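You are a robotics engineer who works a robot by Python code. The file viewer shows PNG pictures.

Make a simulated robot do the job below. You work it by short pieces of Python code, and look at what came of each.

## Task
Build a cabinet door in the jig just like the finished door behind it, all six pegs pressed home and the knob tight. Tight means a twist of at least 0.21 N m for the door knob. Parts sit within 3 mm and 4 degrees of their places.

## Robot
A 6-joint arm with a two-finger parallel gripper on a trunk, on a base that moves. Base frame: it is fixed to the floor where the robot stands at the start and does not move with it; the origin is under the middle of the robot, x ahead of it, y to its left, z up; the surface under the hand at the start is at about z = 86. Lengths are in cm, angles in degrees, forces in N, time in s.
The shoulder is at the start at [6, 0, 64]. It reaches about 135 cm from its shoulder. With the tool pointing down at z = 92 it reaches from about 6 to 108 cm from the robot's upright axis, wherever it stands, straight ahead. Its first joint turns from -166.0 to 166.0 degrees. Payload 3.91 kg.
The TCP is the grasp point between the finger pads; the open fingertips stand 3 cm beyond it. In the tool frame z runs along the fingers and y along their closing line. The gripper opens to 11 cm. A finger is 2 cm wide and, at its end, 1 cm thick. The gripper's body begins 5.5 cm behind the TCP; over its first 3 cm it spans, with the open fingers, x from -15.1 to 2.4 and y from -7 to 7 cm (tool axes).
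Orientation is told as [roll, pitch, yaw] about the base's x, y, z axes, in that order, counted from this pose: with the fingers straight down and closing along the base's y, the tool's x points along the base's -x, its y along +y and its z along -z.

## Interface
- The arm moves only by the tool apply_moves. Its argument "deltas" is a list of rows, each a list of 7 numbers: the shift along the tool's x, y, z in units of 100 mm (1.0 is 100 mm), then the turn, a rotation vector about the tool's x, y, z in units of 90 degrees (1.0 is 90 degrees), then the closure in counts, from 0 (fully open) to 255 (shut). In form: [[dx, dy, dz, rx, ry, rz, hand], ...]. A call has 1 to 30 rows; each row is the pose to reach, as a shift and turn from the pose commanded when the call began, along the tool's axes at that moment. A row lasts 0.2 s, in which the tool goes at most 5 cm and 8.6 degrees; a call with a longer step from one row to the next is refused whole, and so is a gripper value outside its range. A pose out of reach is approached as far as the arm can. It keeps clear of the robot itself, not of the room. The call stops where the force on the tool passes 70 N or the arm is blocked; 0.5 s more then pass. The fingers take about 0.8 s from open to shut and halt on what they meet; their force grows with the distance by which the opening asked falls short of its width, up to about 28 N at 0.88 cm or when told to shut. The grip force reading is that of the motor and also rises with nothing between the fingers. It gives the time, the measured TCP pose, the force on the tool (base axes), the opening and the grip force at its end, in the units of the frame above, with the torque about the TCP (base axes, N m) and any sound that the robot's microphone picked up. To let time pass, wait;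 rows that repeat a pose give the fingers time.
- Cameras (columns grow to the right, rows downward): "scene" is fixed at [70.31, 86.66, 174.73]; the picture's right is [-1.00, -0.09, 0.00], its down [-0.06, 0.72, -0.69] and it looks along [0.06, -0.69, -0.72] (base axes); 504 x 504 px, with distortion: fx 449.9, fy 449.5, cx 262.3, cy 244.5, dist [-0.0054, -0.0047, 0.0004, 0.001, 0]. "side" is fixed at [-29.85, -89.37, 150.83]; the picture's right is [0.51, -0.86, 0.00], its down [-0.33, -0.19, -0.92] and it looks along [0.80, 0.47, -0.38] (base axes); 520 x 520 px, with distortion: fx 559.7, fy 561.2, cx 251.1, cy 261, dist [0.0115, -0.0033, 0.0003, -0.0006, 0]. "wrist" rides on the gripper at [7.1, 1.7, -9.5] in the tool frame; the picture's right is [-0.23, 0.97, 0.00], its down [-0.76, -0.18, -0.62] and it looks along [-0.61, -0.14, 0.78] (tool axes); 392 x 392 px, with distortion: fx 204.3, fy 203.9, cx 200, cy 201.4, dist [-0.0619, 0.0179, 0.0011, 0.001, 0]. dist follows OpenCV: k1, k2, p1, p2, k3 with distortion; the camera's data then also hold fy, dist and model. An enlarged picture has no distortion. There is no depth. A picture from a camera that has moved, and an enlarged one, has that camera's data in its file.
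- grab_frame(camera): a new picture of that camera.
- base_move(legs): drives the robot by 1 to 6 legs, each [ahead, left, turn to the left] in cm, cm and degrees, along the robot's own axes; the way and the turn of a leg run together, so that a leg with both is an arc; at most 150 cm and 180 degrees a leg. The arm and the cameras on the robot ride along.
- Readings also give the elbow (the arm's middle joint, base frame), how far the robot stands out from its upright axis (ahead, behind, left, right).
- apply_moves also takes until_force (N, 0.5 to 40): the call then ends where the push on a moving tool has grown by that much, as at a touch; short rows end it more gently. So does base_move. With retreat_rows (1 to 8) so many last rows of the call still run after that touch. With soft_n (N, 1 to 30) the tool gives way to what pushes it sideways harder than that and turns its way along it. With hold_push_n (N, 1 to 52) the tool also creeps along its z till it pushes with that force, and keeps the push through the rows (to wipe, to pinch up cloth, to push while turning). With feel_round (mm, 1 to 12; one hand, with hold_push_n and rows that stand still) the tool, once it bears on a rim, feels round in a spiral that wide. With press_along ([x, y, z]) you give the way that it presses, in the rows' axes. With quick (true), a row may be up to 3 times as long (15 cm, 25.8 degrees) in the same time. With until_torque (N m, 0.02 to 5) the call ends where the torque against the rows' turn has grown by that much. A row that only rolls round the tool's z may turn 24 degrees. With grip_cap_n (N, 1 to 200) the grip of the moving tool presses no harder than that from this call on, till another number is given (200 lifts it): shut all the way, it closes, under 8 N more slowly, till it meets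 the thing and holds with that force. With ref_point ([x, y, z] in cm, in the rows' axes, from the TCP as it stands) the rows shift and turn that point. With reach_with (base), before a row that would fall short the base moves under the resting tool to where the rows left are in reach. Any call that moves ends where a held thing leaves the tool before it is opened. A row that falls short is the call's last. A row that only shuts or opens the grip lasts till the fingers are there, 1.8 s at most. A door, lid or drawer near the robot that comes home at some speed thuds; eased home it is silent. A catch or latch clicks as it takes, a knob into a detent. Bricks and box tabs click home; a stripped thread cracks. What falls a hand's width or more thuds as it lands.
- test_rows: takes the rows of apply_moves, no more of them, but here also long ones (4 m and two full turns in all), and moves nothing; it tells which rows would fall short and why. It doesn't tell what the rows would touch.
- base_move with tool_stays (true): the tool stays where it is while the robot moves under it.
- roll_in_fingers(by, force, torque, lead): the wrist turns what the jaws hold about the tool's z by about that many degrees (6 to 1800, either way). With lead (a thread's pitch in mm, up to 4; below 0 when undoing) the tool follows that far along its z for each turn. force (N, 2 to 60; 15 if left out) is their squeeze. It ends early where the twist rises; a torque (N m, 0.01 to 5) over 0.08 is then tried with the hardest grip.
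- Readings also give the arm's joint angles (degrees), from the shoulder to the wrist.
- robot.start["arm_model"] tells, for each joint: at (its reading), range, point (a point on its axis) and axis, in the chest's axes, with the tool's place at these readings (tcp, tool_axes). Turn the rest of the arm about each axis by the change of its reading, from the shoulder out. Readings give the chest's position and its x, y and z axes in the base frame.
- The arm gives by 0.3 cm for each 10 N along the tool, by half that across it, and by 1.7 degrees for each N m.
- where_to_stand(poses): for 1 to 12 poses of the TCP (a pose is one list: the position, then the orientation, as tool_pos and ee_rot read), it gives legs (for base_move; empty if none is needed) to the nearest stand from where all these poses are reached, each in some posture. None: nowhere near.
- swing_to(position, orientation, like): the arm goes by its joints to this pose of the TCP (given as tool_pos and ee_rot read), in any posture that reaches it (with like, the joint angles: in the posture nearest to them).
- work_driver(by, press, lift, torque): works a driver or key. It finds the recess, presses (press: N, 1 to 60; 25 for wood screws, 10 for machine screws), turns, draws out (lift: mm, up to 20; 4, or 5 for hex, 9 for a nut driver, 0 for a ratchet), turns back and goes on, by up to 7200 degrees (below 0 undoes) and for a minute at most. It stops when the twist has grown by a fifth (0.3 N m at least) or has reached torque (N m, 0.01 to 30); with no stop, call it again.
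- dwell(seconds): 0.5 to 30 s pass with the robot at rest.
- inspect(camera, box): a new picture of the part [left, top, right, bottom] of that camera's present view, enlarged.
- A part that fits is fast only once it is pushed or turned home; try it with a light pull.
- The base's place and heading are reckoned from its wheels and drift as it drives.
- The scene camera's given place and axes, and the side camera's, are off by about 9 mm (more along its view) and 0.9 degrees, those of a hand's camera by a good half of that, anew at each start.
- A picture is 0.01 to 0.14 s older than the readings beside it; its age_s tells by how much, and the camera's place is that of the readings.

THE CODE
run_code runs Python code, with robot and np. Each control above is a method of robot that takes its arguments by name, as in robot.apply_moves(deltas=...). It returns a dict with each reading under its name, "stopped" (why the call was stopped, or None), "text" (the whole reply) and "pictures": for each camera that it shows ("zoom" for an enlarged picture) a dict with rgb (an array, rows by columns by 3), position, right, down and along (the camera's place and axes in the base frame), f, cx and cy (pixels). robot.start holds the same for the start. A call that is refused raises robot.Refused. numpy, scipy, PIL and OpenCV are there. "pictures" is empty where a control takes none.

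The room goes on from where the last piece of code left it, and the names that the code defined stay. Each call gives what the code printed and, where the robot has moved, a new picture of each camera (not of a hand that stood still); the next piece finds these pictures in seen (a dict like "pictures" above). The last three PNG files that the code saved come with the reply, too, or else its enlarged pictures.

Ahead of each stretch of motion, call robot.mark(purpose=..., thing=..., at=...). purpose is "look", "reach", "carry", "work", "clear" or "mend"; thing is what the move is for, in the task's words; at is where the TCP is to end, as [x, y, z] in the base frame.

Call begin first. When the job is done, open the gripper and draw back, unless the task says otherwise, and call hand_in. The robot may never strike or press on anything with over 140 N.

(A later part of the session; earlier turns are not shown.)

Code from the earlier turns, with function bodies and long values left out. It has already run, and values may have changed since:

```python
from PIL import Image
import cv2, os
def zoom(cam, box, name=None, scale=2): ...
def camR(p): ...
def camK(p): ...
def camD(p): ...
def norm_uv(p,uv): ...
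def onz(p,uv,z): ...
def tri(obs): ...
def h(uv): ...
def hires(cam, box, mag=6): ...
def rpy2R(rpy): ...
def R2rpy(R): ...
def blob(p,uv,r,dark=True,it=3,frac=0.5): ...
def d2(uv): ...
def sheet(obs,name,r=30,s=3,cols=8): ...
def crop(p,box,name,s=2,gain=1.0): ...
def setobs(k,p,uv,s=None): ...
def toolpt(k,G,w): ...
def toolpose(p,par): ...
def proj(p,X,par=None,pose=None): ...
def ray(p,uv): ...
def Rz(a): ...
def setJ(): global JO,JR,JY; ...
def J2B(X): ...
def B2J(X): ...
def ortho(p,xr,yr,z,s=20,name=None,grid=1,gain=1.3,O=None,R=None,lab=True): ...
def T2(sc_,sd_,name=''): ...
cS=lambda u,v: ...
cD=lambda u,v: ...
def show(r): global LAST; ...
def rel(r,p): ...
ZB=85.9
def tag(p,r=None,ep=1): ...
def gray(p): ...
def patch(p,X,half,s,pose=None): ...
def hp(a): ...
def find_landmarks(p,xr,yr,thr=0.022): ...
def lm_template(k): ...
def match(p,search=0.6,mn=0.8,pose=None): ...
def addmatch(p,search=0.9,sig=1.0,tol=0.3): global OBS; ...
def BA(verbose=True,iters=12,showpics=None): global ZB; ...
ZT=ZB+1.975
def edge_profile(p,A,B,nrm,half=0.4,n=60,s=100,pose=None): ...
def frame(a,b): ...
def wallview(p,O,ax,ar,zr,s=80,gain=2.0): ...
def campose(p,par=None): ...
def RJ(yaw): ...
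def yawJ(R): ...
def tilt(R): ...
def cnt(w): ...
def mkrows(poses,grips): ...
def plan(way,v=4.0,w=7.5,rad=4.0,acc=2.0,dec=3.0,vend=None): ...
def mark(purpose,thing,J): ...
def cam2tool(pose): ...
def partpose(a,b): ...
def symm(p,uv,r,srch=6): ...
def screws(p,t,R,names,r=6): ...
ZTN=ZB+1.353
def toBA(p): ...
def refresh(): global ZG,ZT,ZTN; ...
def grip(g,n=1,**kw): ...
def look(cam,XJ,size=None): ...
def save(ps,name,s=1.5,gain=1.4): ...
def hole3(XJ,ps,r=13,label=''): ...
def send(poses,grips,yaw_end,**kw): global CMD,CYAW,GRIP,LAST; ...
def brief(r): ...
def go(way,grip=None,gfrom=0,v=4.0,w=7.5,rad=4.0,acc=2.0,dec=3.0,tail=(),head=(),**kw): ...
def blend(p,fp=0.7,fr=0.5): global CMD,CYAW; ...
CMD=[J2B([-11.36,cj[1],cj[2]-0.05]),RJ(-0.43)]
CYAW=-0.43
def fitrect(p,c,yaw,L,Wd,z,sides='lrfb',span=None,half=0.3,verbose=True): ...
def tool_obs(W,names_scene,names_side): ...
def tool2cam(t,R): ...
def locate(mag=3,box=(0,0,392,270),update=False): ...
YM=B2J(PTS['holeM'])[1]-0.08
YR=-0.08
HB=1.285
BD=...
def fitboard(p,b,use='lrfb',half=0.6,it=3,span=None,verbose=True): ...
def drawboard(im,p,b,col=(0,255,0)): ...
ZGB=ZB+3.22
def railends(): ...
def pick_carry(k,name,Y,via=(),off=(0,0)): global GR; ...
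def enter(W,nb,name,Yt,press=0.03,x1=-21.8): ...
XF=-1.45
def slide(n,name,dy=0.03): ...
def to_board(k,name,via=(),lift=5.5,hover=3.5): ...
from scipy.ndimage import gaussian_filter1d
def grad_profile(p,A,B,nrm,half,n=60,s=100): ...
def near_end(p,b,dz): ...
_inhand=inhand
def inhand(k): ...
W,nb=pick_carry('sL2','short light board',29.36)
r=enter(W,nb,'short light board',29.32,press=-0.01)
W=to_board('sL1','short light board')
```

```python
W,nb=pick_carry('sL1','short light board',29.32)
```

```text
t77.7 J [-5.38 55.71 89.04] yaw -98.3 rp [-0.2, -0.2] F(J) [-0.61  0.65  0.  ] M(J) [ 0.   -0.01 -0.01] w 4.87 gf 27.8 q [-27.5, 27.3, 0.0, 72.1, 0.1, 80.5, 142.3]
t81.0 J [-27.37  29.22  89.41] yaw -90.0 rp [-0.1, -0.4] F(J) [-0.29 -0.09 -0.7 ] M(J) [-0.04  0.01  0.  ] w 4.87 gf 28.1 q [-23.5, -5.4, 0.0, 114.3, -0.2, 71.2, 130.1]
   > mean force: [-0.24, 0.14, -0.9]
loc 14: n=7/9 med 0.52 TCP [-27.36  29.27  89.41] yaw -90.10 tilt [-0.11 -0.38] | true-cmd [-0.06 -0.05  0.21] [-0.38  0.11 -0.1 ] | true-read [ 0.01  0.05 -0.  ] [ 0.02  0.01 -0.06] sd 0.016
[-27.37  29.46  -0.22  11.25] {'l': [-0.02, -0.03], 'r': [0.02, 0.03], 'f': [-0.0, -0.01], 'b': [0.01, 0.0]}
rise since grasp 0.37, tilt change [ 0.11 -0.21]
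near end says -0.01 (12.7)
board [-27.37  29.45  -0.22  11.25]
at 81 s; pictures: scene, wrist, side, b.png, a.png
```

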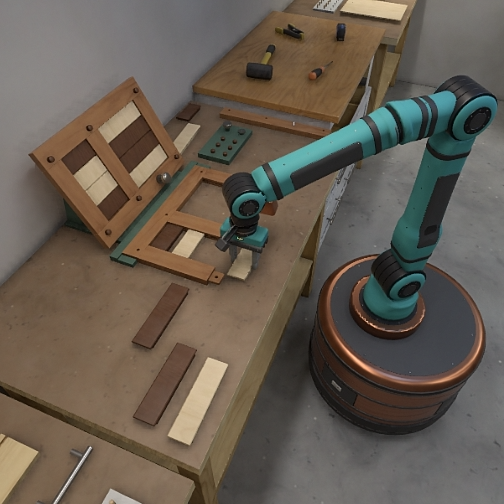

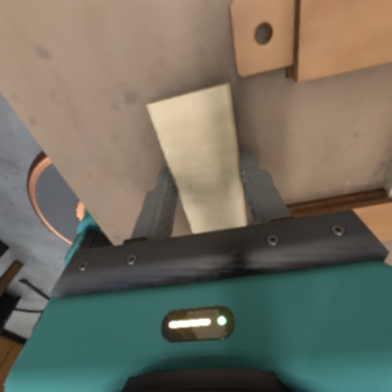

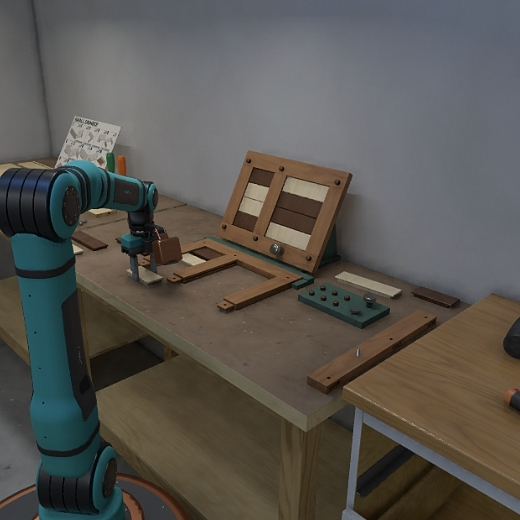

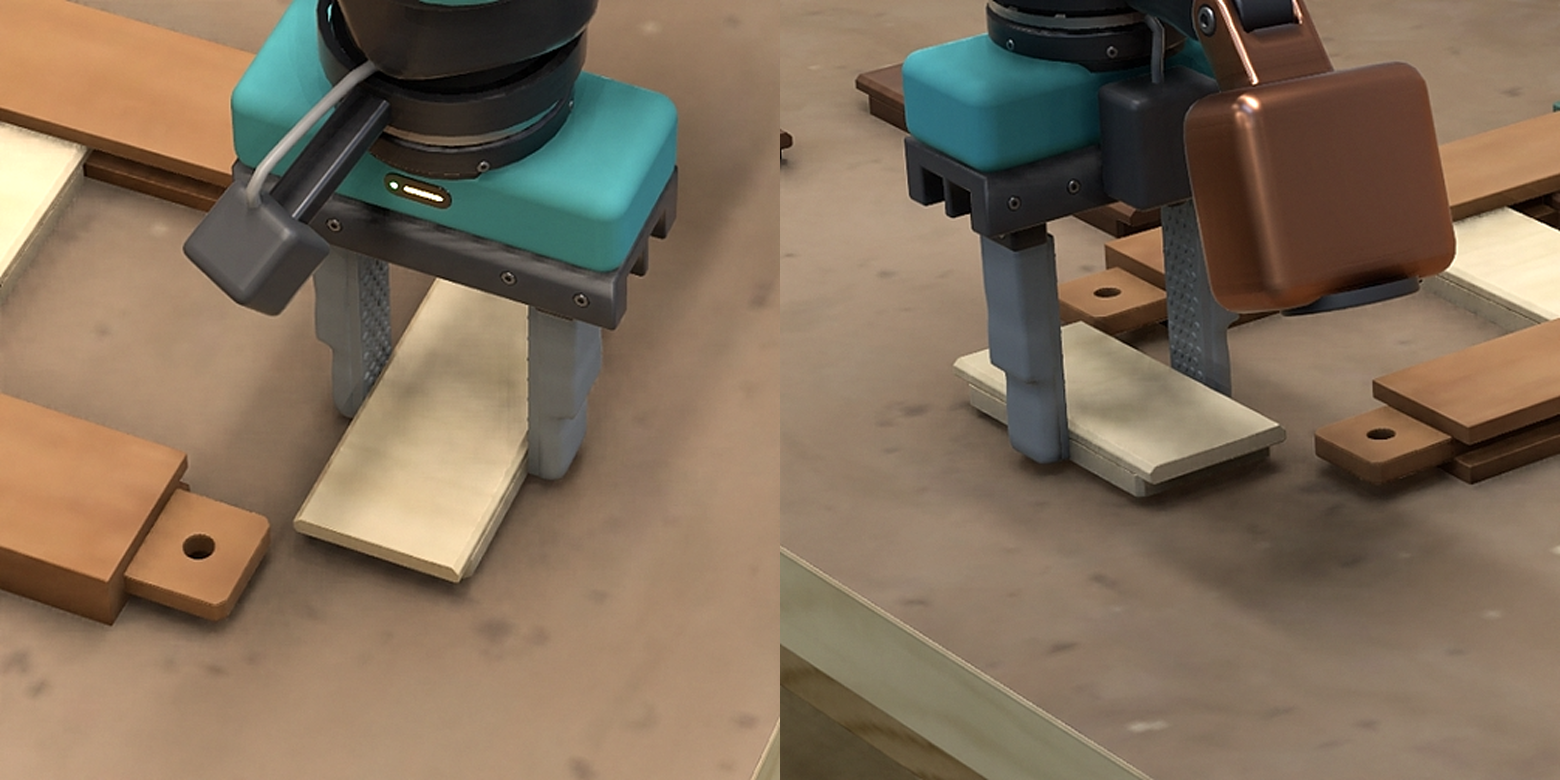

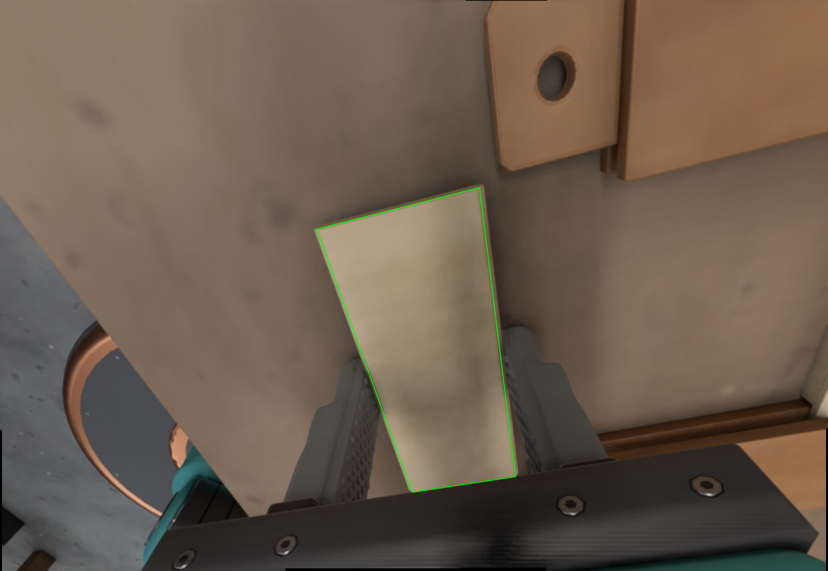

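```python
def board_height(W,nb):
    p=look('scene',[nb[0],nb[1]+nb[3]/2,ZB+1]); dz=W['true'][0][2]-GR['t'][2]; b=list(nb)
    for it in range(3):
        b[1]+=near_end(W,b,dz)[0]
        Q=Rz(b[2]+90); c=np.array([b[0],b[1],ZB+dz]); L=b[3]; up=np.array([0,0,1.])
        o,g=grad_profile(p,J2B(c+Q@[L/2,-1.9,HB]),J2B(c+Q@[L/2,1.9,HB]),up,0.3)
        dz+=o[g.argmax()]
    print('height by scene %.2f (by readings %.2f), Y %.2f'%(dz,W['true'][0][2]-GR['t'][2],b[1])); return dz,b
def enter(W,nb,name,Yt,dz,press=0.03,x1=-21.8):
    t,R=W['true']; tj=B2J(t); cj=B2J(CMD[0])
    y=0.5*(cj[1]+tj[1])+(Yt-nb[1]); z=0.3*cj[2]+0.7*tj[2]-dz-press; yw=CYAW-0.7*nb[2]
    print('enter at y %.2f z %.2f yaw %.2f'%(y,z,yw))
    mark('work',name,[x1,y,z])
    return go([([cj[0]+0.35,y,z],yw),([x1,y,z],yw)],v=0.5,rad=0.1,acc=1.5,dec=1,until_force=6)
dz,nb=board_height(W,nb)
assert 0.2<dz<0.42
r=enter(W,nb,'short light board',29.32,dz,press=0.02)
assert not r['stopped']
slide(3,'short light board')
W=to_board('lL1','long light board')
```

```text
height by scene 0.24 (by readings 0.37), Y 29.43
enter at y 29.18 z 89.09 yaw -89.84
t84.0 J [-21.94  29.21  89.15] yaw -90.0 rp [-0.1, -0.3] F(J) [0.27 0.5  0.5 ] M(J) [ 0.05  0.01 -0.02] w 4.87 gf 27.6 q [-19.8, -1.3, 0.0, 110.4, -0.1, 71.0, 126.4]
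t85.9 J [-15.47  29.04  89.1 ] yaw -90.0 rp [-0.2, -0.3] F(J) [ 0.02  0.63 -1.8 ] M(J) [0.01 0.04 0.01] w 4.87 gf 27.9 q [-16.3, 3.6, 0.0, 104.9, -0.1, 71.6, 122.9]
t86.5 J [-15.49  29.09  89.08] yaw -89.5 rp [-0.3, -0.2] F(J) [-0.11  0.38  0.6 ] M(J) [ 0.01  0.01 -0.02] w 5.6 gf 0.1 q [-16.4, 3.6, 0.0, 104.9, -0.1, 71.6, 122.5]
   > mean force: [-0.3, 0.62, -0.49]
t89.8 J [-33.69  67.08  92.68] yaw -89.1 rp [-0.2, 0.0] F(J) [-0.61  0.65  0.3 ] M(J) [-0.02 -0.03 -0.01] w 6.69 gf 0.0 q [-48.1, 19.4, 0.0, 80.5, 0.1, 80.0, 153.7]
loc 15: n=1/1 med 0.00 TCP [-33.69  67.08  92.68] yaw -89.14 tilt [-0.2 -0. ] | true-cmd [-0.2  -0.11  0.05] [-0.    0.2  -0.07] | true-read [0. 0. 0.] [0. 0. 0.] sd 0.08
[-33.69  67.25   0.99  18.25] {'l': [-0.02, -0.01], 'r': [0.02, 0.01], 'f': [0.0, -0.0]}
board seen - known [-0.2   0.06  0.07]
at 90 s; pictures: scene, wrist, side, a.png
```

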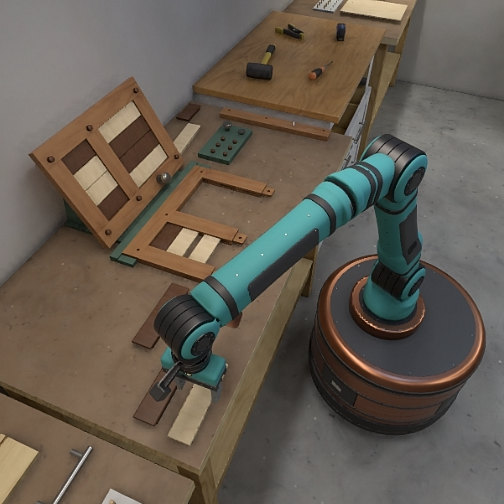

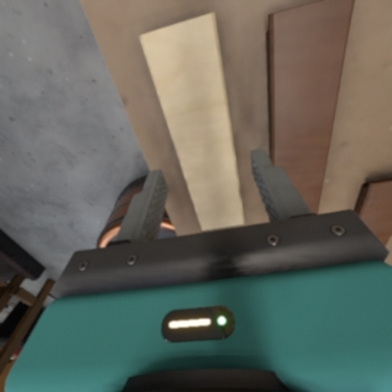

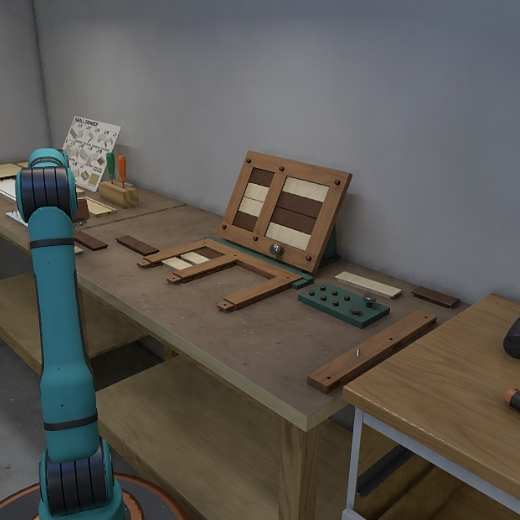

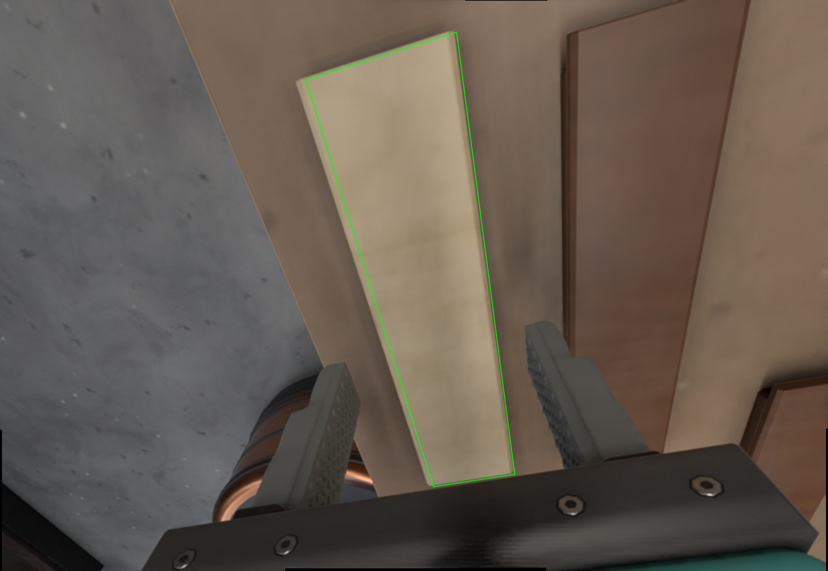

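```python
W,nb=pick_carry('lL1','long light board',10.75)
dz,nb=board_height(W,nb)
```

```text
t91.8 J [-33.53  67.24  88.96] yaw -89.1 rp [-0.3, -0.1] F(J) [ 0.15 -0.16 -0.4 ] M(J) [0.01 0.   0.02] w 4.93 gf 28.2 q [-48.0, 19.9, 0.0, 83.5, 0.2, 76.6, 153.7]
t97.1 J [-27.29  10.69  89.18] yaw -90.0 rp [-0.2, -0.3] F(J) [ 0.28 -0.23 -0.9 ] M(J) [-0.02 -0.01 -0.01] w 4.93 gf 27.6 q [-4.2, -14.6, 0.0, 122.7, -0.2, 72.1, 110.8]
   > mean force: [-0.08, 0.02, -0.87]
loc 16: n=10/12 med 0.58 TCP [-27.27  10.76  89.25] yaw -90.03 tilt [-0.17 -0.29] | true-cmd [0.03 0.01 0.05] [-0.29  0.17 -0.03] | true-read [0.02 0.07 0.07] [ 0.01 -0.03  0.01] sd 0.03
[-27.26  10.86   0.08  18.25] {'l': [-0.04, -0.04], 'r': [0.04, 0.04], 'f': [0.0, -0.0]}
rise since grasp 0.29, tilt change [ 0.13 -0.19]
near end says +0.00 (28.1)
board [-27.26  10.86   0.08  18.25]
height by scene 0.07 (by readings 0.29), Y 10.88
at 97 s; pictures: scene, wrist, side, b.png, a.png
```

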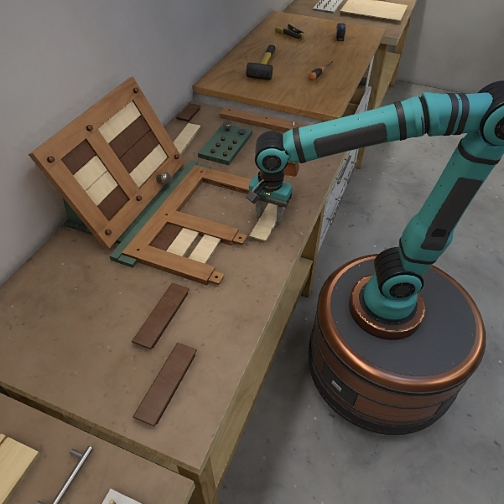

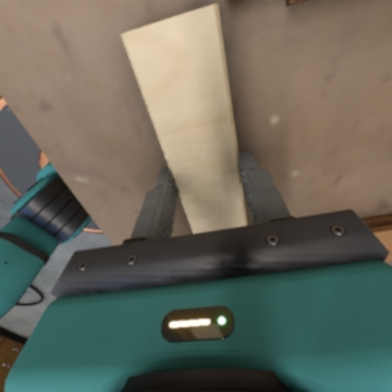

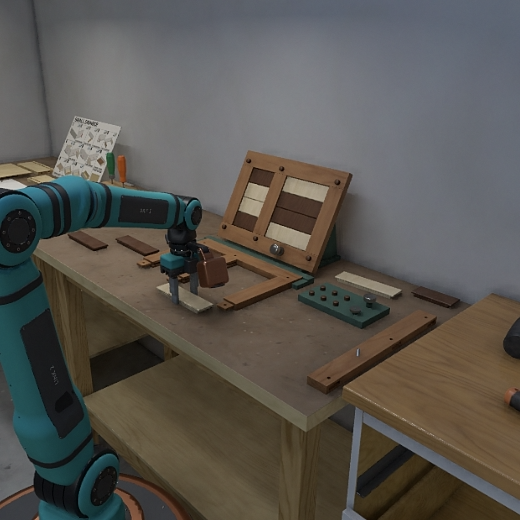

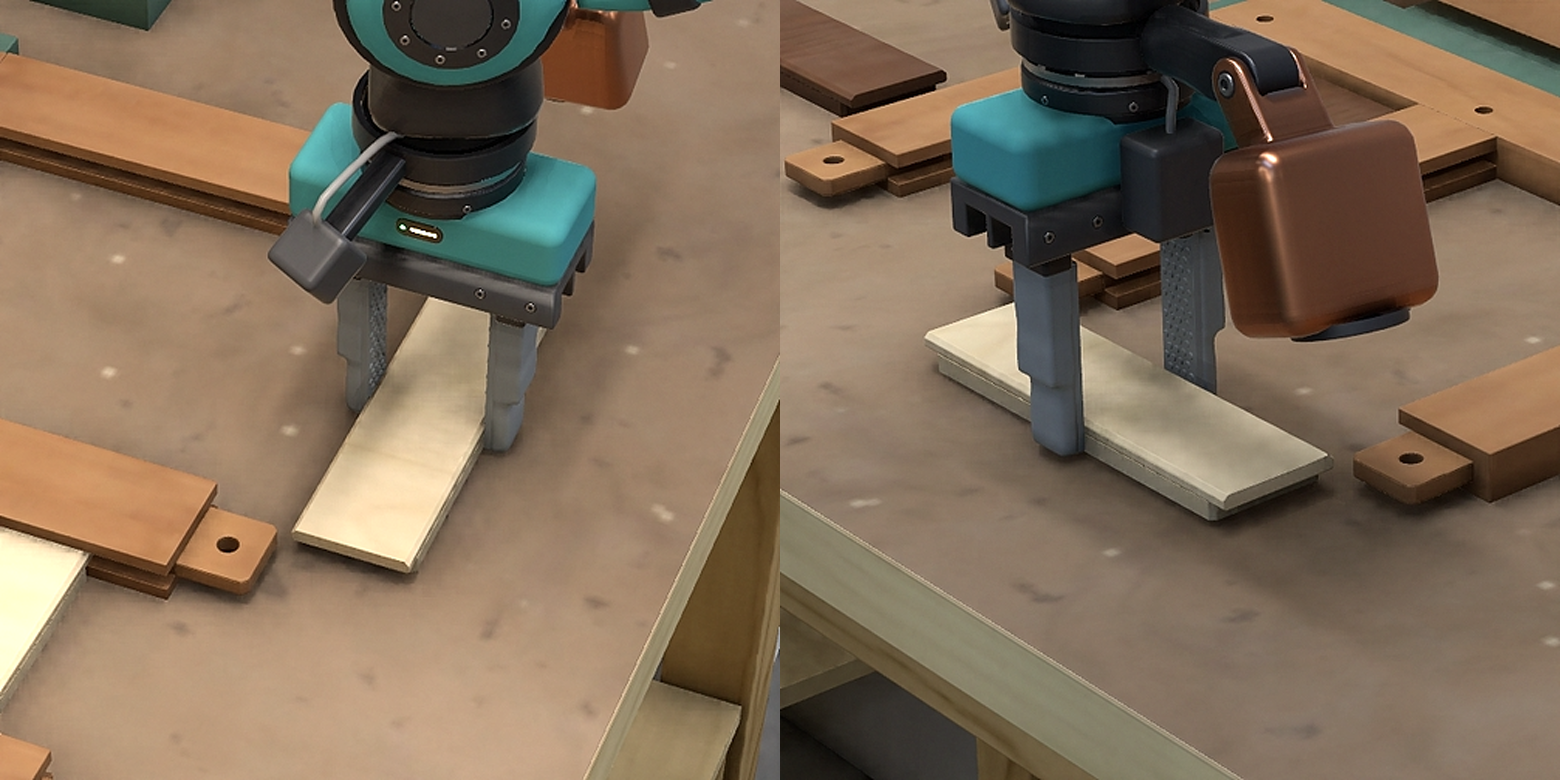

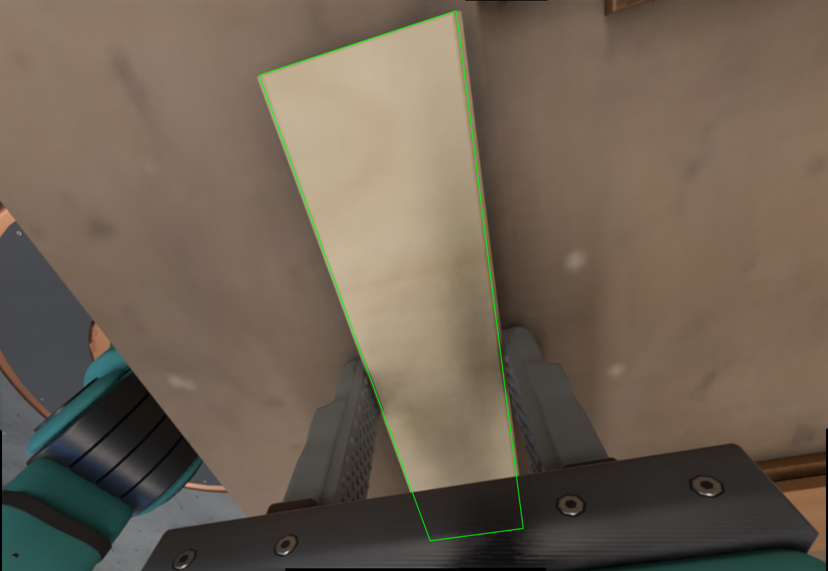

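```python
def side_heights(b,dz):
    p=look('side',[b[0],b[1],ZB+1],None if b[3]<12 else 100)
    Q=Rz(b[2]+90); c=np.array([b[0],b[1],ZB+dz]); L=b[3]; up=np.array([0,0,1.]); out=[]
    for A,B in (([L/2-0.3,-2.32,HB],[L/2-2.5,-2.32,HB]),([-L/2+0.3,-2.32,HB],[-L/2+2.5,-2.32,HB]),([-L/2,-1.9,HB],[-L/2,1.9,HB])):
        o,g=grad_profile(p,J2B(c+Q@A),J2B(c+Q@B),up,0.25); out.append(dz+o[g.argmax()])
    print('side heights: +Y end %.2f, -Y end %.2f, -Y end face %.2f'%tuple(out)); return out
side_heights(nb,0.12)
```

```text
side heights: +Y end 0.22, -Y end 0.16, -Y end face 0.21
at 97 s; pictures: 444_zoom.png
```

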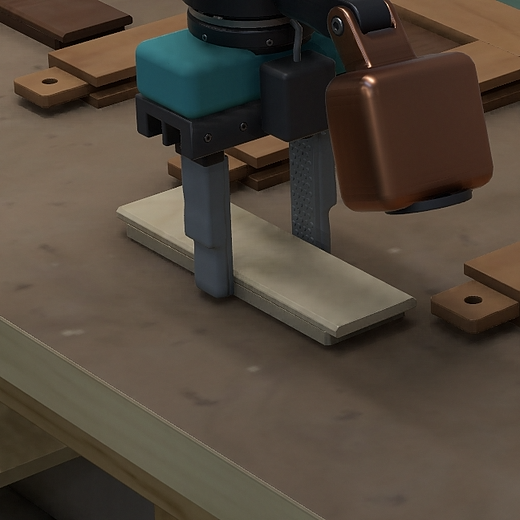

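```python
nb[1]=10.9
r=enter(W,nb,'long light board',10.84,0.18,press=0.02)
assert not r['stopped']
slide(1,'long light board',dy=0.08)
W=to_board('lD1','long dark board')
```

```text
enter at y 10.70 z 89.03 yaw -90.06
t100.5 J [-21.97  10.62  89.13] yaw -90.0 rp [-0.3, -0.2] F(J) [ 0.47 -0.17 -0.2 ] M(J) [-0.02  0.04  0.02] w 4.93 gf 27.7 q [-1.7, -9.6, 0.0, 118.6, -0.1, 71.1, 108.4]
   > stopped in row 13: the force on the tool changed by as much as was asked; the commanded pose now lies on the row's line, as far along as the tool got
Traceback (most recent call last):
  File "code50", line 3, in <module>
    assert not r['stopped']
           ^^^^^^^^^^^^^^^^
AssertionError
at 100 s; pictures: scene, wrist, side
```

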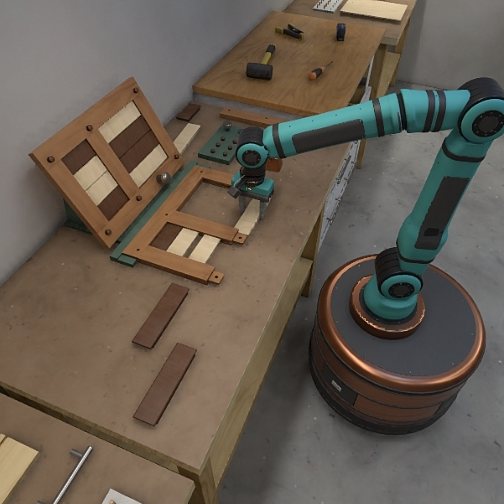

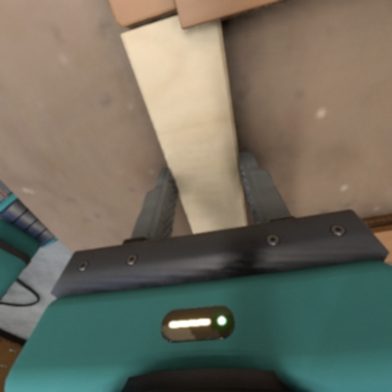

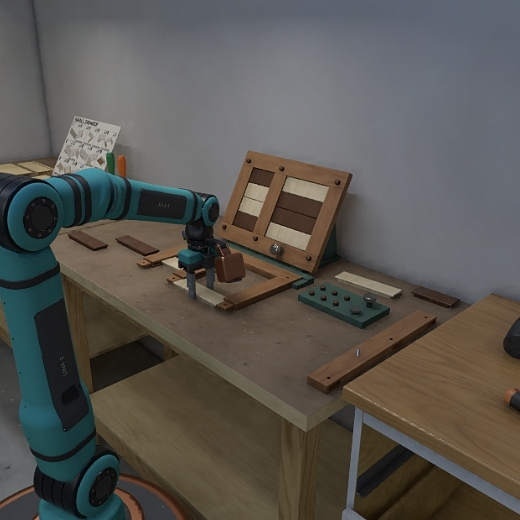

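```python
print(B2J(CMD[0]))
ps=[look('scene',[-21,19,ZB+1]),look('side',[-21,3,ZB+1])]; save(ps,'b.png')
W=locate(); Image.fromarray(W['rgb']).save('a.png')
a=look('side',[-22.9,YR,ZTN]); print(B2J(onz(a,blob(a,proj(a,J2B([-22.87,-0.17,ZTN])),11),ZTN)))
a=ps[0]; print(B2J(onz(a,blob(a,proj(a,J2B([-22.87,YM,ZTN])),12),ZTN)))
a=look('side',[0,0,ZT]); print(B2J(onz(a,blob(a,proj(a,J2B([0,YR,ZT])),10),ZT)))
```

```text
[-21.97  10.7   89.03]
loc 17: n=8/8 med 0.94 TCP [-21.97  10.62  89.12] yaw -90.17 tilt [-0.27 -0.21] | true-cmd [ 0.   -0.07  0.09] [-0.21  0.27 -0.11] | true-read [ 0.   -0.   -0.01] [-0.01 -0.03 -0.12] sd 0.014
[-22.91  -0.19  87.28]
[-22.89  21.78  87.28]
[ 0.04 -0.08 87.91]
at 100 s; pictures: b.png, a.png
```

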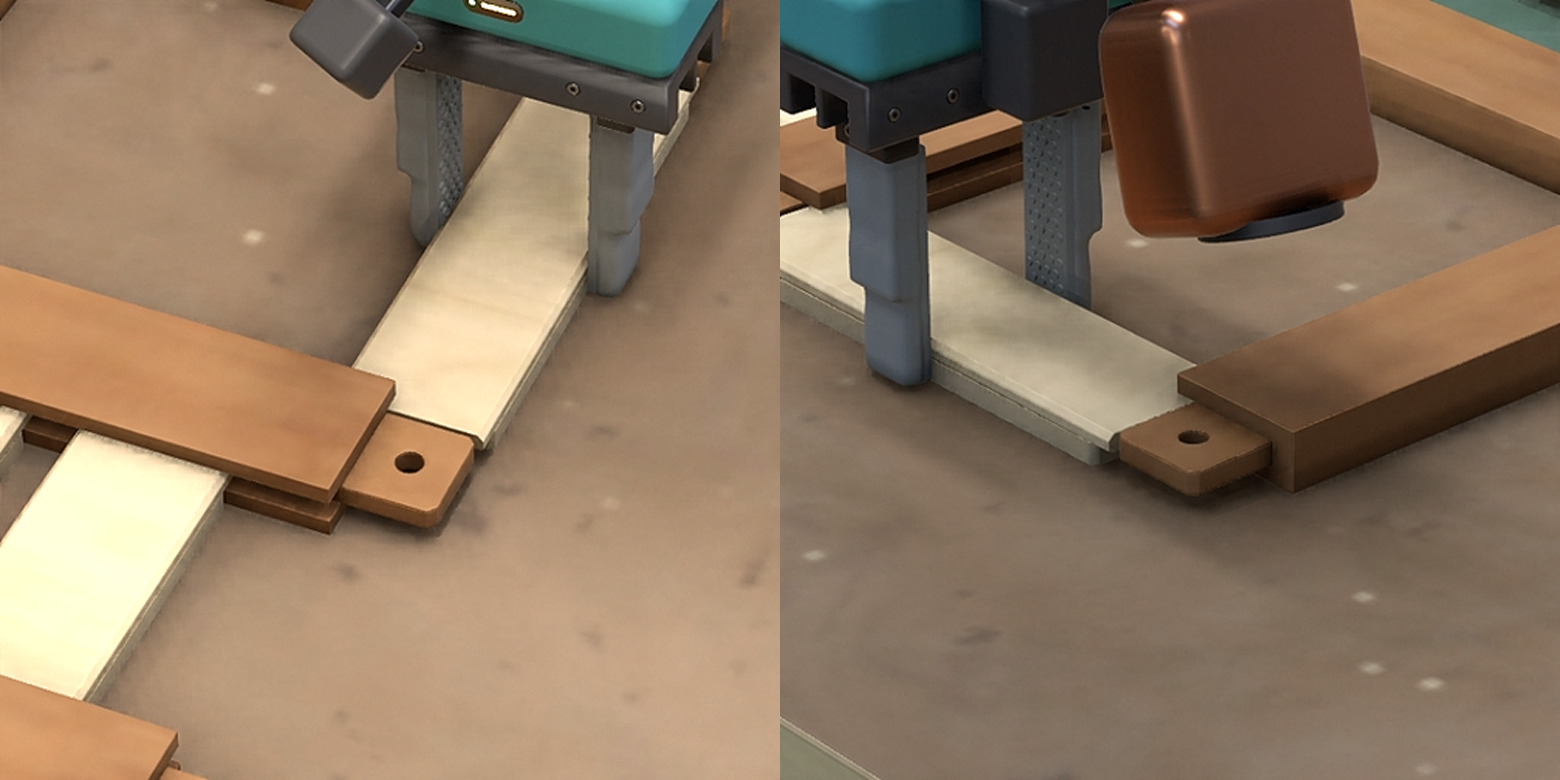

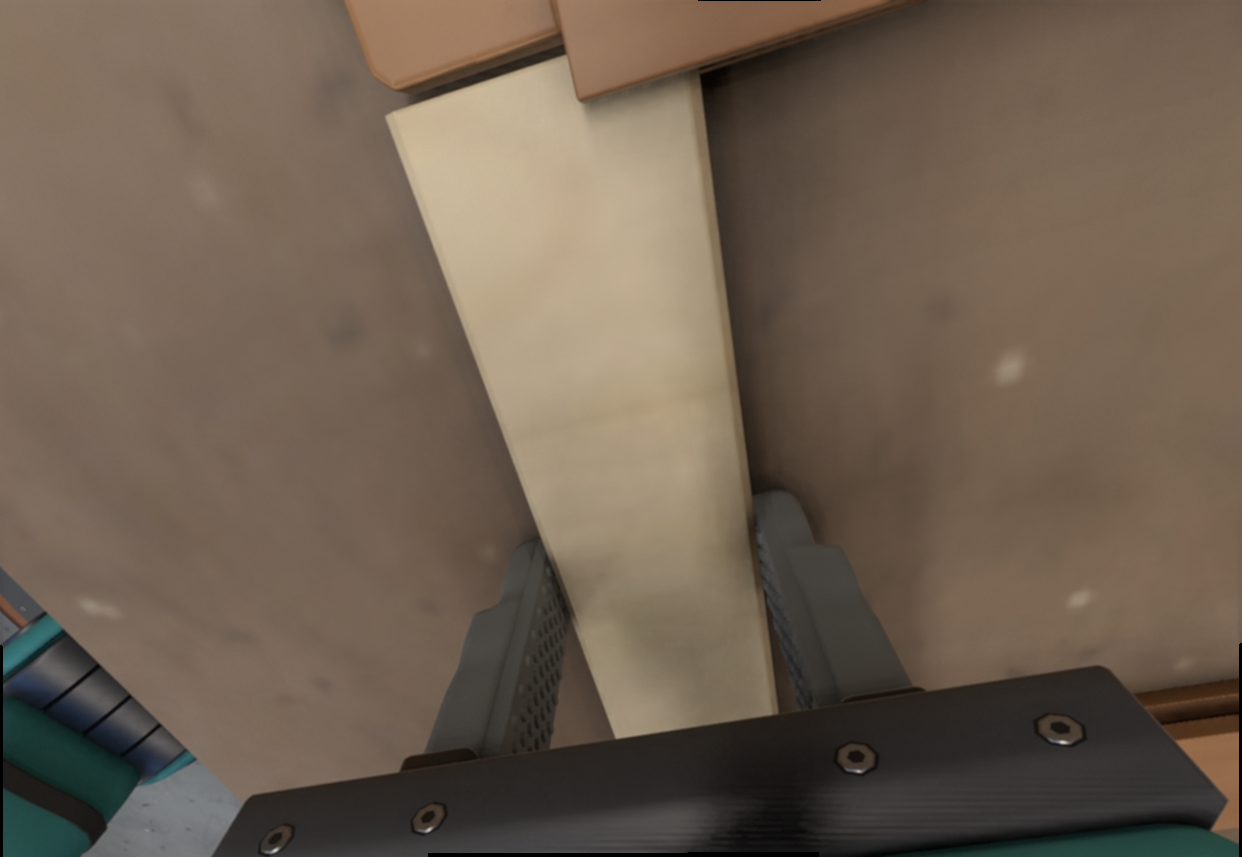

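```python
cj=B2J(CMD[0]); x=XF-2.46-1.7
mark('work','long light board',[x,10.82,89.08])
r=go([([cj[0]+1.5,cj[1]+0.08,cj[2]+0.04],CYAW),([x,cj[1]+0.14,cj[2]+0.04],CYAW)],v=1.0,rad=0.3,acc=1,dec=1,until_force=10)
```

```text
t107.5 J [-5.56 10.75 89.15] yaw -90.0 rp [-0.3, -0.2] F(J) [-0.97  0.44 -1.7 ] M(J) [ 0.06 -0.   -0.02] w 4.93 gf 28.0 q [2.8, 5.3, 0.0, 102.9, -0.2, 71.9, 103.9]
at 107 s; pictures: scene, wrist, side
```

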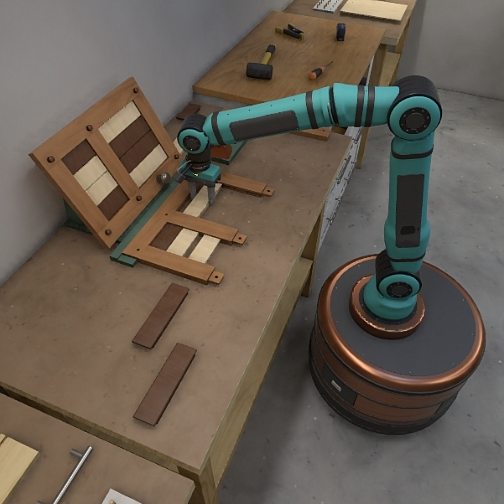

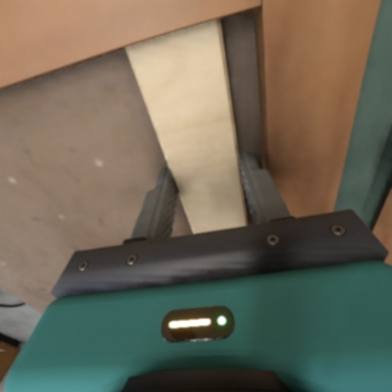

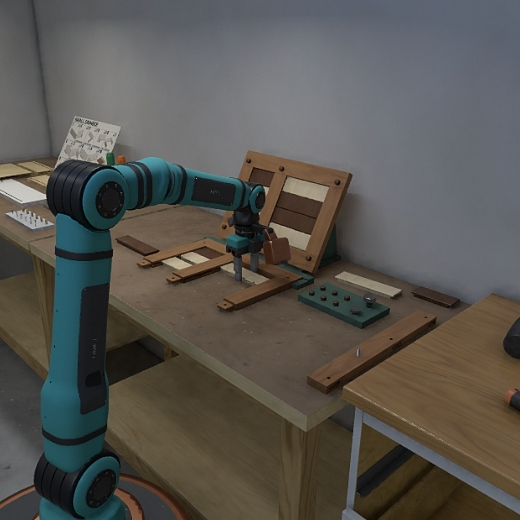

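```python
mark('clear','long light board',[x,10.82,ZGB+5])
grip(cnt(5.6))
W=to_board('lD1','long dark board')
```

```text
t108.2 J [-5.62 10.79 89.13] yaw -90.0 rp [0.0, -0.1] F(J) [-0.57 -0.17  0.2 ] M(J) [-0.01 -0.01 -0.02] w 5.61 gf 0.0 q [2.8, 5.2, 0.0, 103.1, -0.1, 71.5, 103.8]
   > mean force: [0.01, 0.16, -0.62]
t112.2 J [-15.92  51.9   92.66] yaw -90.1 rp [0.1, -0.3] F(J) [-0.07 -0.12 -1.  ] M(J) [ 0.    0.03 -0.03] w 6.72 gf 0.2 q [-31.0, 16.6, 0.0, 84.4, -0.3, 78.9, 137.7]
loc 18: n=6/6 med 0.55 TCP [-15.85  51.77  92.69] yaw -90.18 tilt [ 0.13 -0.33] | true-cmd [-0.1  -0.06  0.06] [-0.33 -0.14 -0.13] | true-read [ 0.07 -0.13  0.03] [-0.03 -0.04 -0.04] sd 0.019
[-15.84  51.81  -0.02  18.25] {'l': [-0.12, -0.12], 'r': [0.12, 0.12], 'f': [0.0, -0.0]}
board seen - known [-0.09 -0.03  0.02]
at 112 s; pictures: scene, wrist, side, a.png
```

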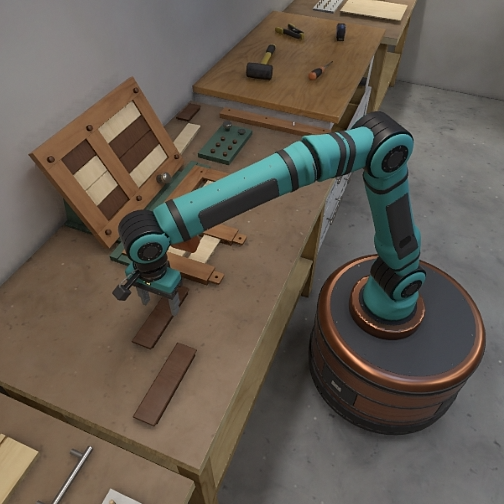

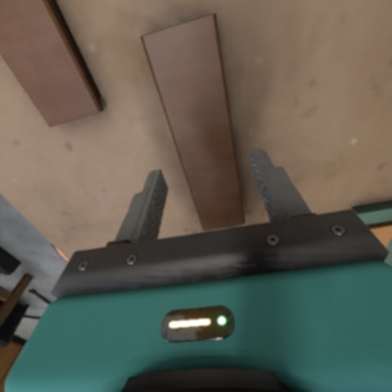

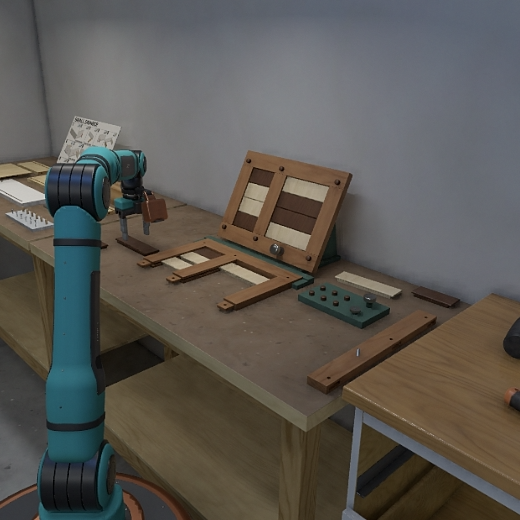

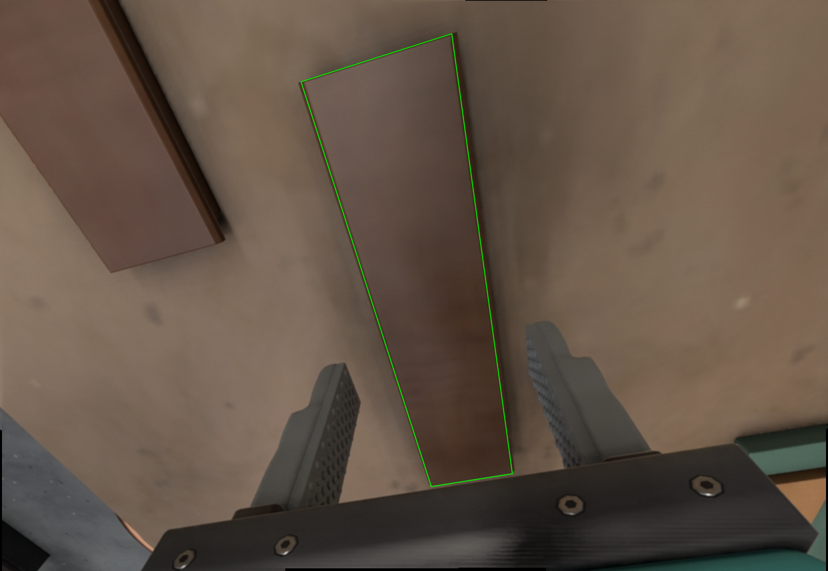

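```python
W,nb=pick_carry('lD1','long dark board',10.8)
dz,nb=board_height(W,nb); side_heights(nb,dz)
```

```text
t114.3 J [-16.08  51.74  89.13] yaw -90.1 rp [0.1, -0.3] F(J) [-0.72 -0.74  2.4 ] M(J) [-0.24 -0.02 -0.06] w 4.9 gf 27.4 q [-31.0, 17.0, 0.0, 87.6, -0.3, 75.3, 137.7]
t118.7 J [-27.46  10.62  89.25] yaw -90.0 rp [0.0, -0.2] F(J) [-0.27 -0.5  -1.1 ] M(J) [-0.02 -0.02  0.02] w 4.9 gf 28.4 q [-4.2, -14.7, 0.0, 122.8, -0.2, 71.8, 110.8]
   > mean force: [0.1, -0.1, -0.6]
loc 19: n=9/11 med 0.41 TCP [-27.32  10.73  89.28] yaw -89.98 tilt [ 0.01 -0.19] | true-cmd [-0.02 -0.07  0.09] [-0.19 -0.01  0.02] | true-read [0.14 0.11 0.03] [ 0.01 -0.01  0.06] sd 0.03
[-27.32  10.97   0.06  18.25] {'l': [-0.02, -0.02], 'r': [0.02, 0.02], 'f': [-0.02, 0.02]}
rise since grasp 0.15, tilt change [-0.09  0.11]
near end says +0.02 (11.4)
board [-27.32  10.99   0.06  18.25]
height by scene 0.09 (by readings 0.15), Y 11.00
side heights: +Y end 0.01, -Y end 0.04, -Y end face 0.09
at 119 s; pictures: scene, wrist, side, b.png, a.png
```

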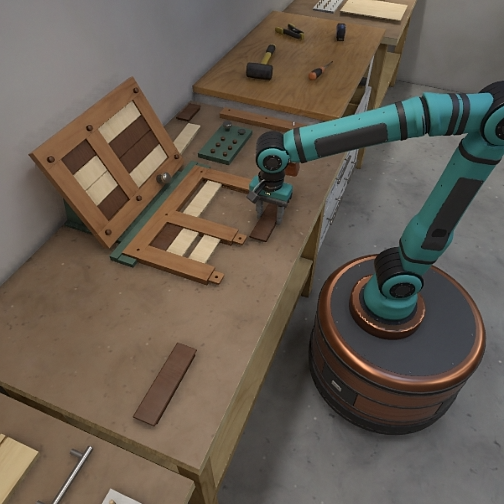

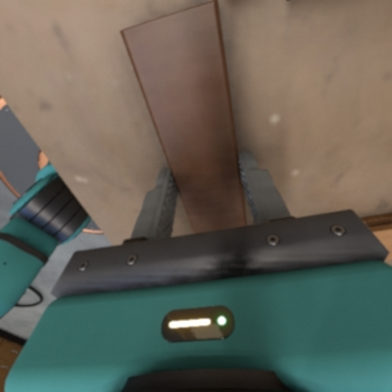

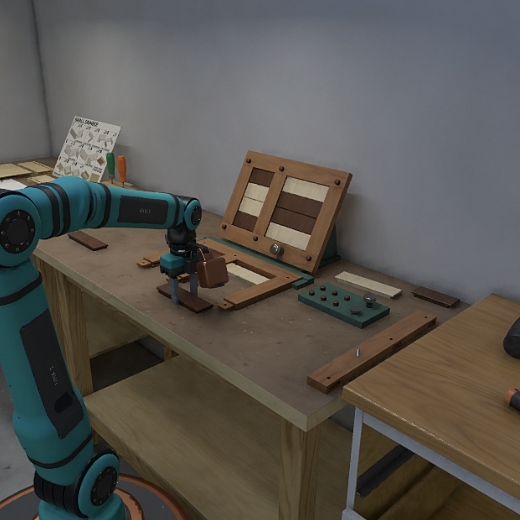

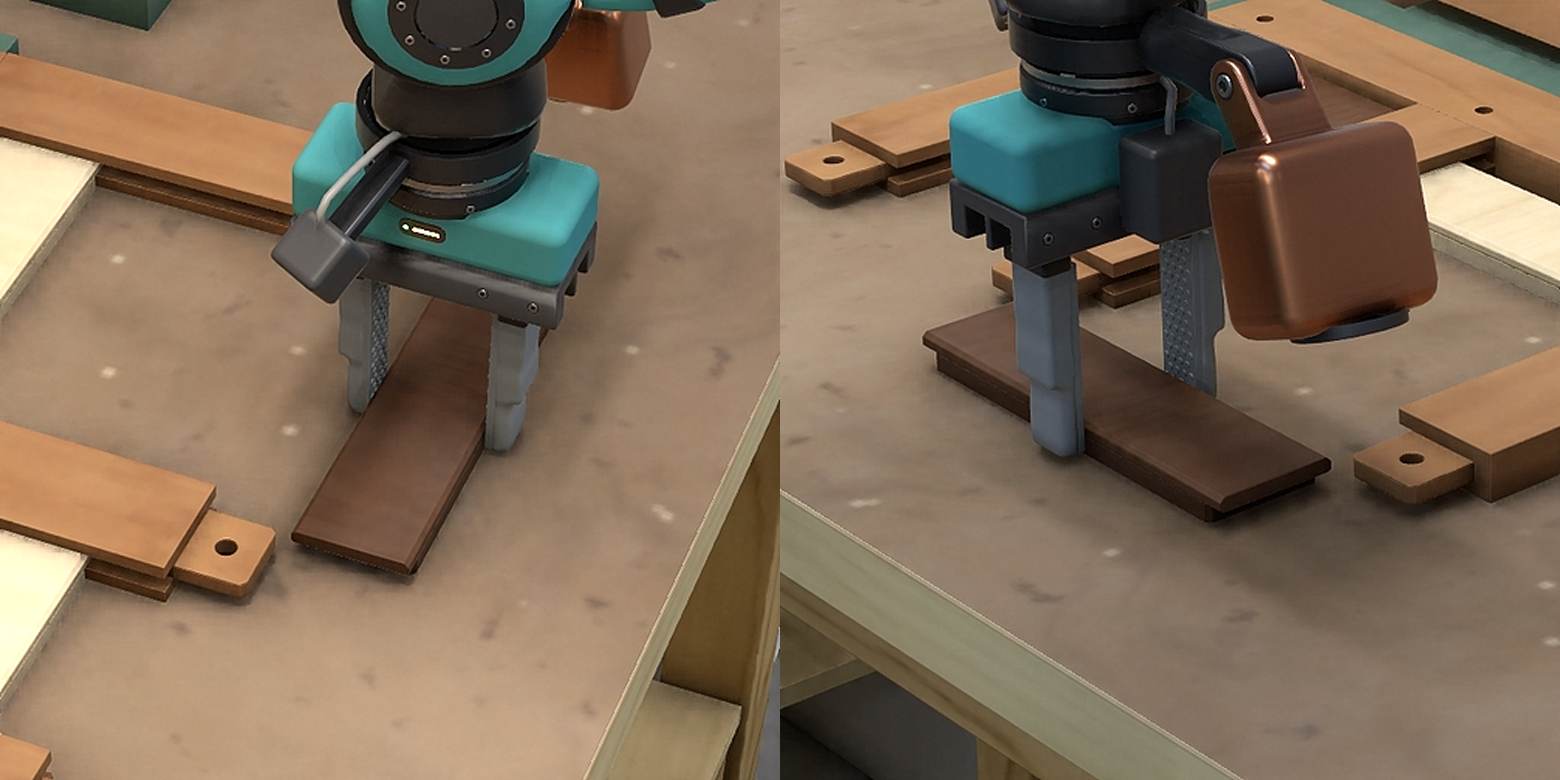

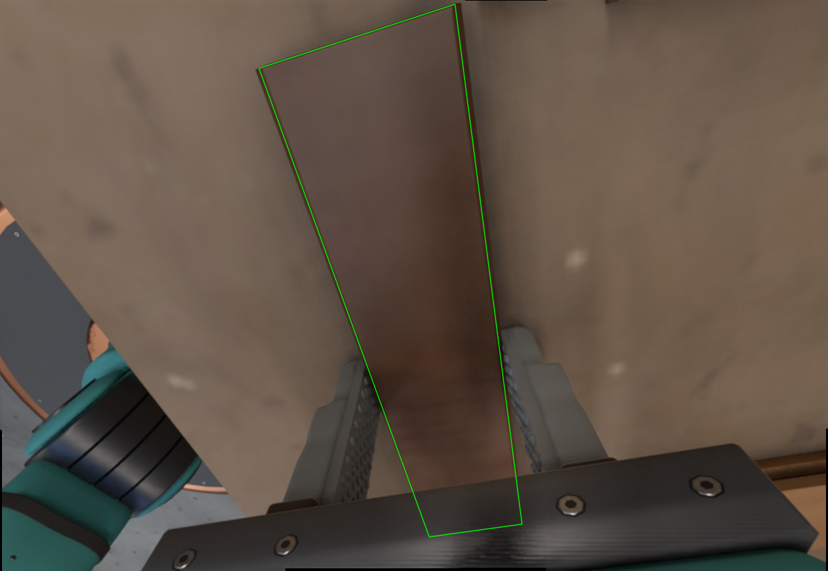

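```python
r=enter(W,nb,'long dark board',10.87,0.07,press=0.01)
assert not r['stopped']
slide(2,'long dark board',dy=0.08)
W=to_board('lD2','long dark board')
```

```text
enter at y 10.64 z 89.18 yaw -90.04
t121.7 J [-21.88  10.73  89.32] yaw -90.0 rp [0.0, -0.3] F(J) [-1.04  0.   -1.2 ] M(J) [-0.06  0.01  0.03] w 4.9 gf 27.4 q [-1.8, -9.5, 0.0, 118.5, -0.3, 71.1, 108.5]
t124.2 J [-10.7   10.68  89.29] yaw -90.0 rp [0.0, -0.3] F(J) [-0.93 -0.38 -3.3 ] M(J) [-0.06 -0.01  0.01] w 4.9 gf 28.0 q [1.7, 0.7, 0.0, 108.1, -0.3, 71.1, 105.0]
t124.9 J [-10.59  10.62  89.25] yaw -90.0 rp [0.0, -0.3] F(J) [-0.14 -0.57 -0.1 ] M(J) [ 0.01 -0.02  0.  ] w 5.6 gf 0.0 q [1.7, 0.7, 0.0, 108.0, -0.3, 71.2, 105.0]
   > mean force: [-0.76, -0.06, -1.73]
t129.8 J [-25.28  66.37  92.64] yaw -89.6 rp [-0.2, -0.1] F(J) [ 0.21  0.69 -0.5 ] M(J) [ 0.01 -0.02  0.  ] w 6.72 gf 0.1 q [-42.6, 22.9, 0.0, 75.3, 0.1, 81.7, 148.8]
loc 20: n=10/10 med 0.43 TCP [-25.12  66.37  92.72] yaw -89.69 tilt [-0.13 -0.08] | true-cmd [ 0.27 -0.08  0.09] [-0.08  0.13  0.08] | true-read [0.16 0.01 0.08] [ 0.02 -0.07 -0.05] sd 0.034
[-25.38  66.41   0.25  18.25] {'l': [-0.01, -0.01], 'r': [0.01, 0.01], 'f': [0.0, -0.0]}
board seen - known [ 0.01 -0.04  0.02]
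at 130 s; pictures: scene, wrist, side, a.png
```

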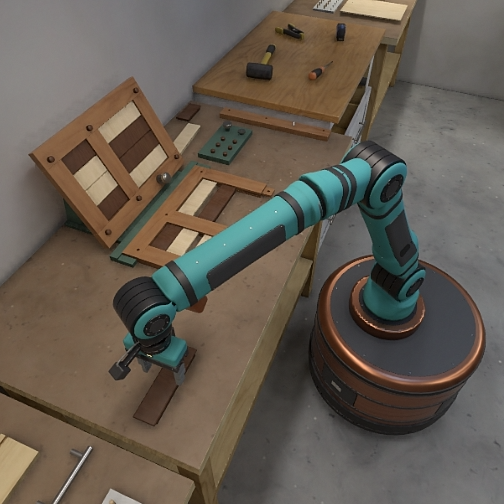

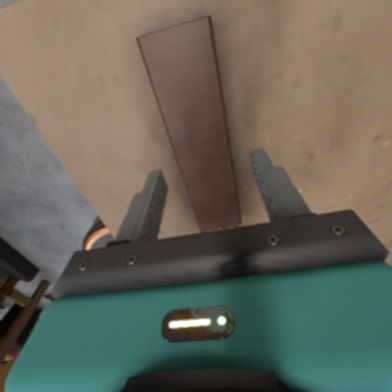

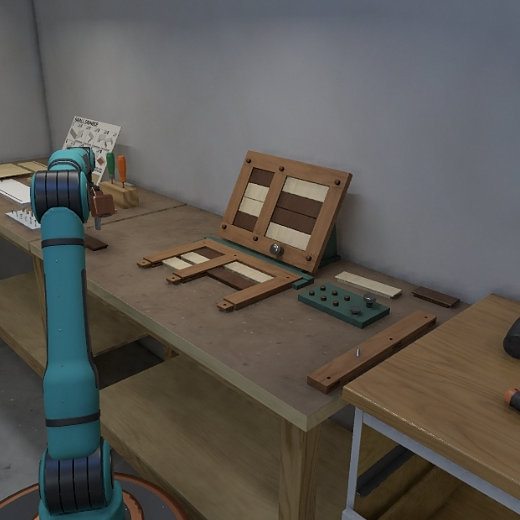

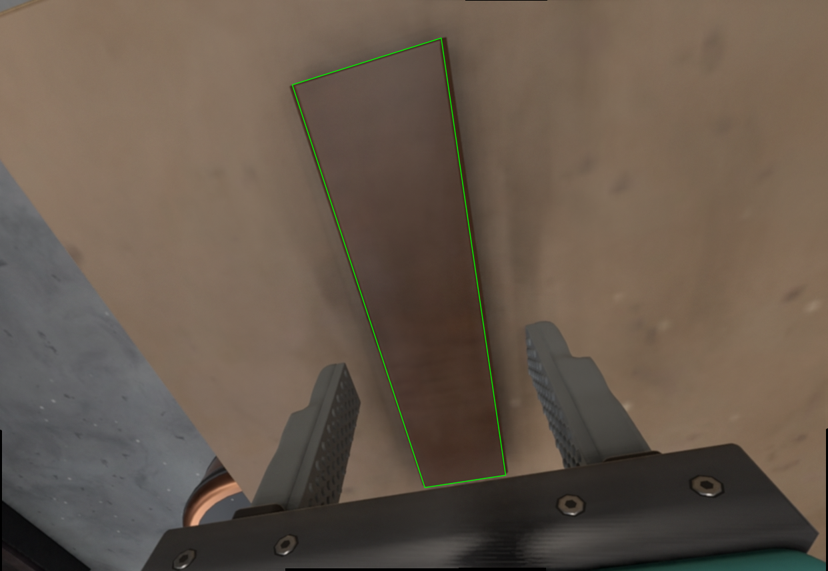

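```python
W,nb=pick_carry('lD2','long dark board',10.75)
dz,nb=board_height(W,nb); side_heights(nb,dz)
```

```text
t131.9 J [-25.52  66.36  89.22] yaw -89.6 rp [-0.2, -0.2] F(J) [-1.03 -0.73  0.  ] M(J) [ 0.02 -0.02  0.01] w 4.92 gf 27.7 q [-42.7, 23.1, 0.0, 78.6, 0.1, 78.2, 148.9]
t137.1 J [-27.17  10.67  89.21] yaw -89.8 rp [-0.2, 0.0] F(J) [-0.46  0.49 -0.1 ] M(J) [-0.01  0.01  0.  ] w 4.92 gf 27.2 q [-4.0, -14.5, 0.0, 122.7, -0.1, 71.9, 110.2]
   > mean force: [-0.06, 0.04, -0.76]
loc 21: n=8/10 med 0.95 TCP [-27.18  10.69  89.27] yaw -89.79 tilt [-0.18 -0.04] | true-cmd [ 0.12 -0.06  0.08] [-0.04  0.18  0.21] | true-read [-0.01  0.02  0.06] [-0.04 -0.02  0.05] sd 0.032
[-27.19  10.84   0.18  18.25] {'l': [-0.01, -0.01], 'r': [0.01, 0.01], 'f': [-0.0, -0.0]}
rise since grasp 0.05, tilt change [0.02 0.16]
near end says +0.05 (11.6)
board [-27.19  10.89   0.18  18.25]
height by scene 0.03 (by readings 0.05), Y 10.89
side heights: +Y end 0.25, -Y end 0.02, -Y end face 0.04
at 137 s; pictures: scene, wrist, side, b.png, a.png
```

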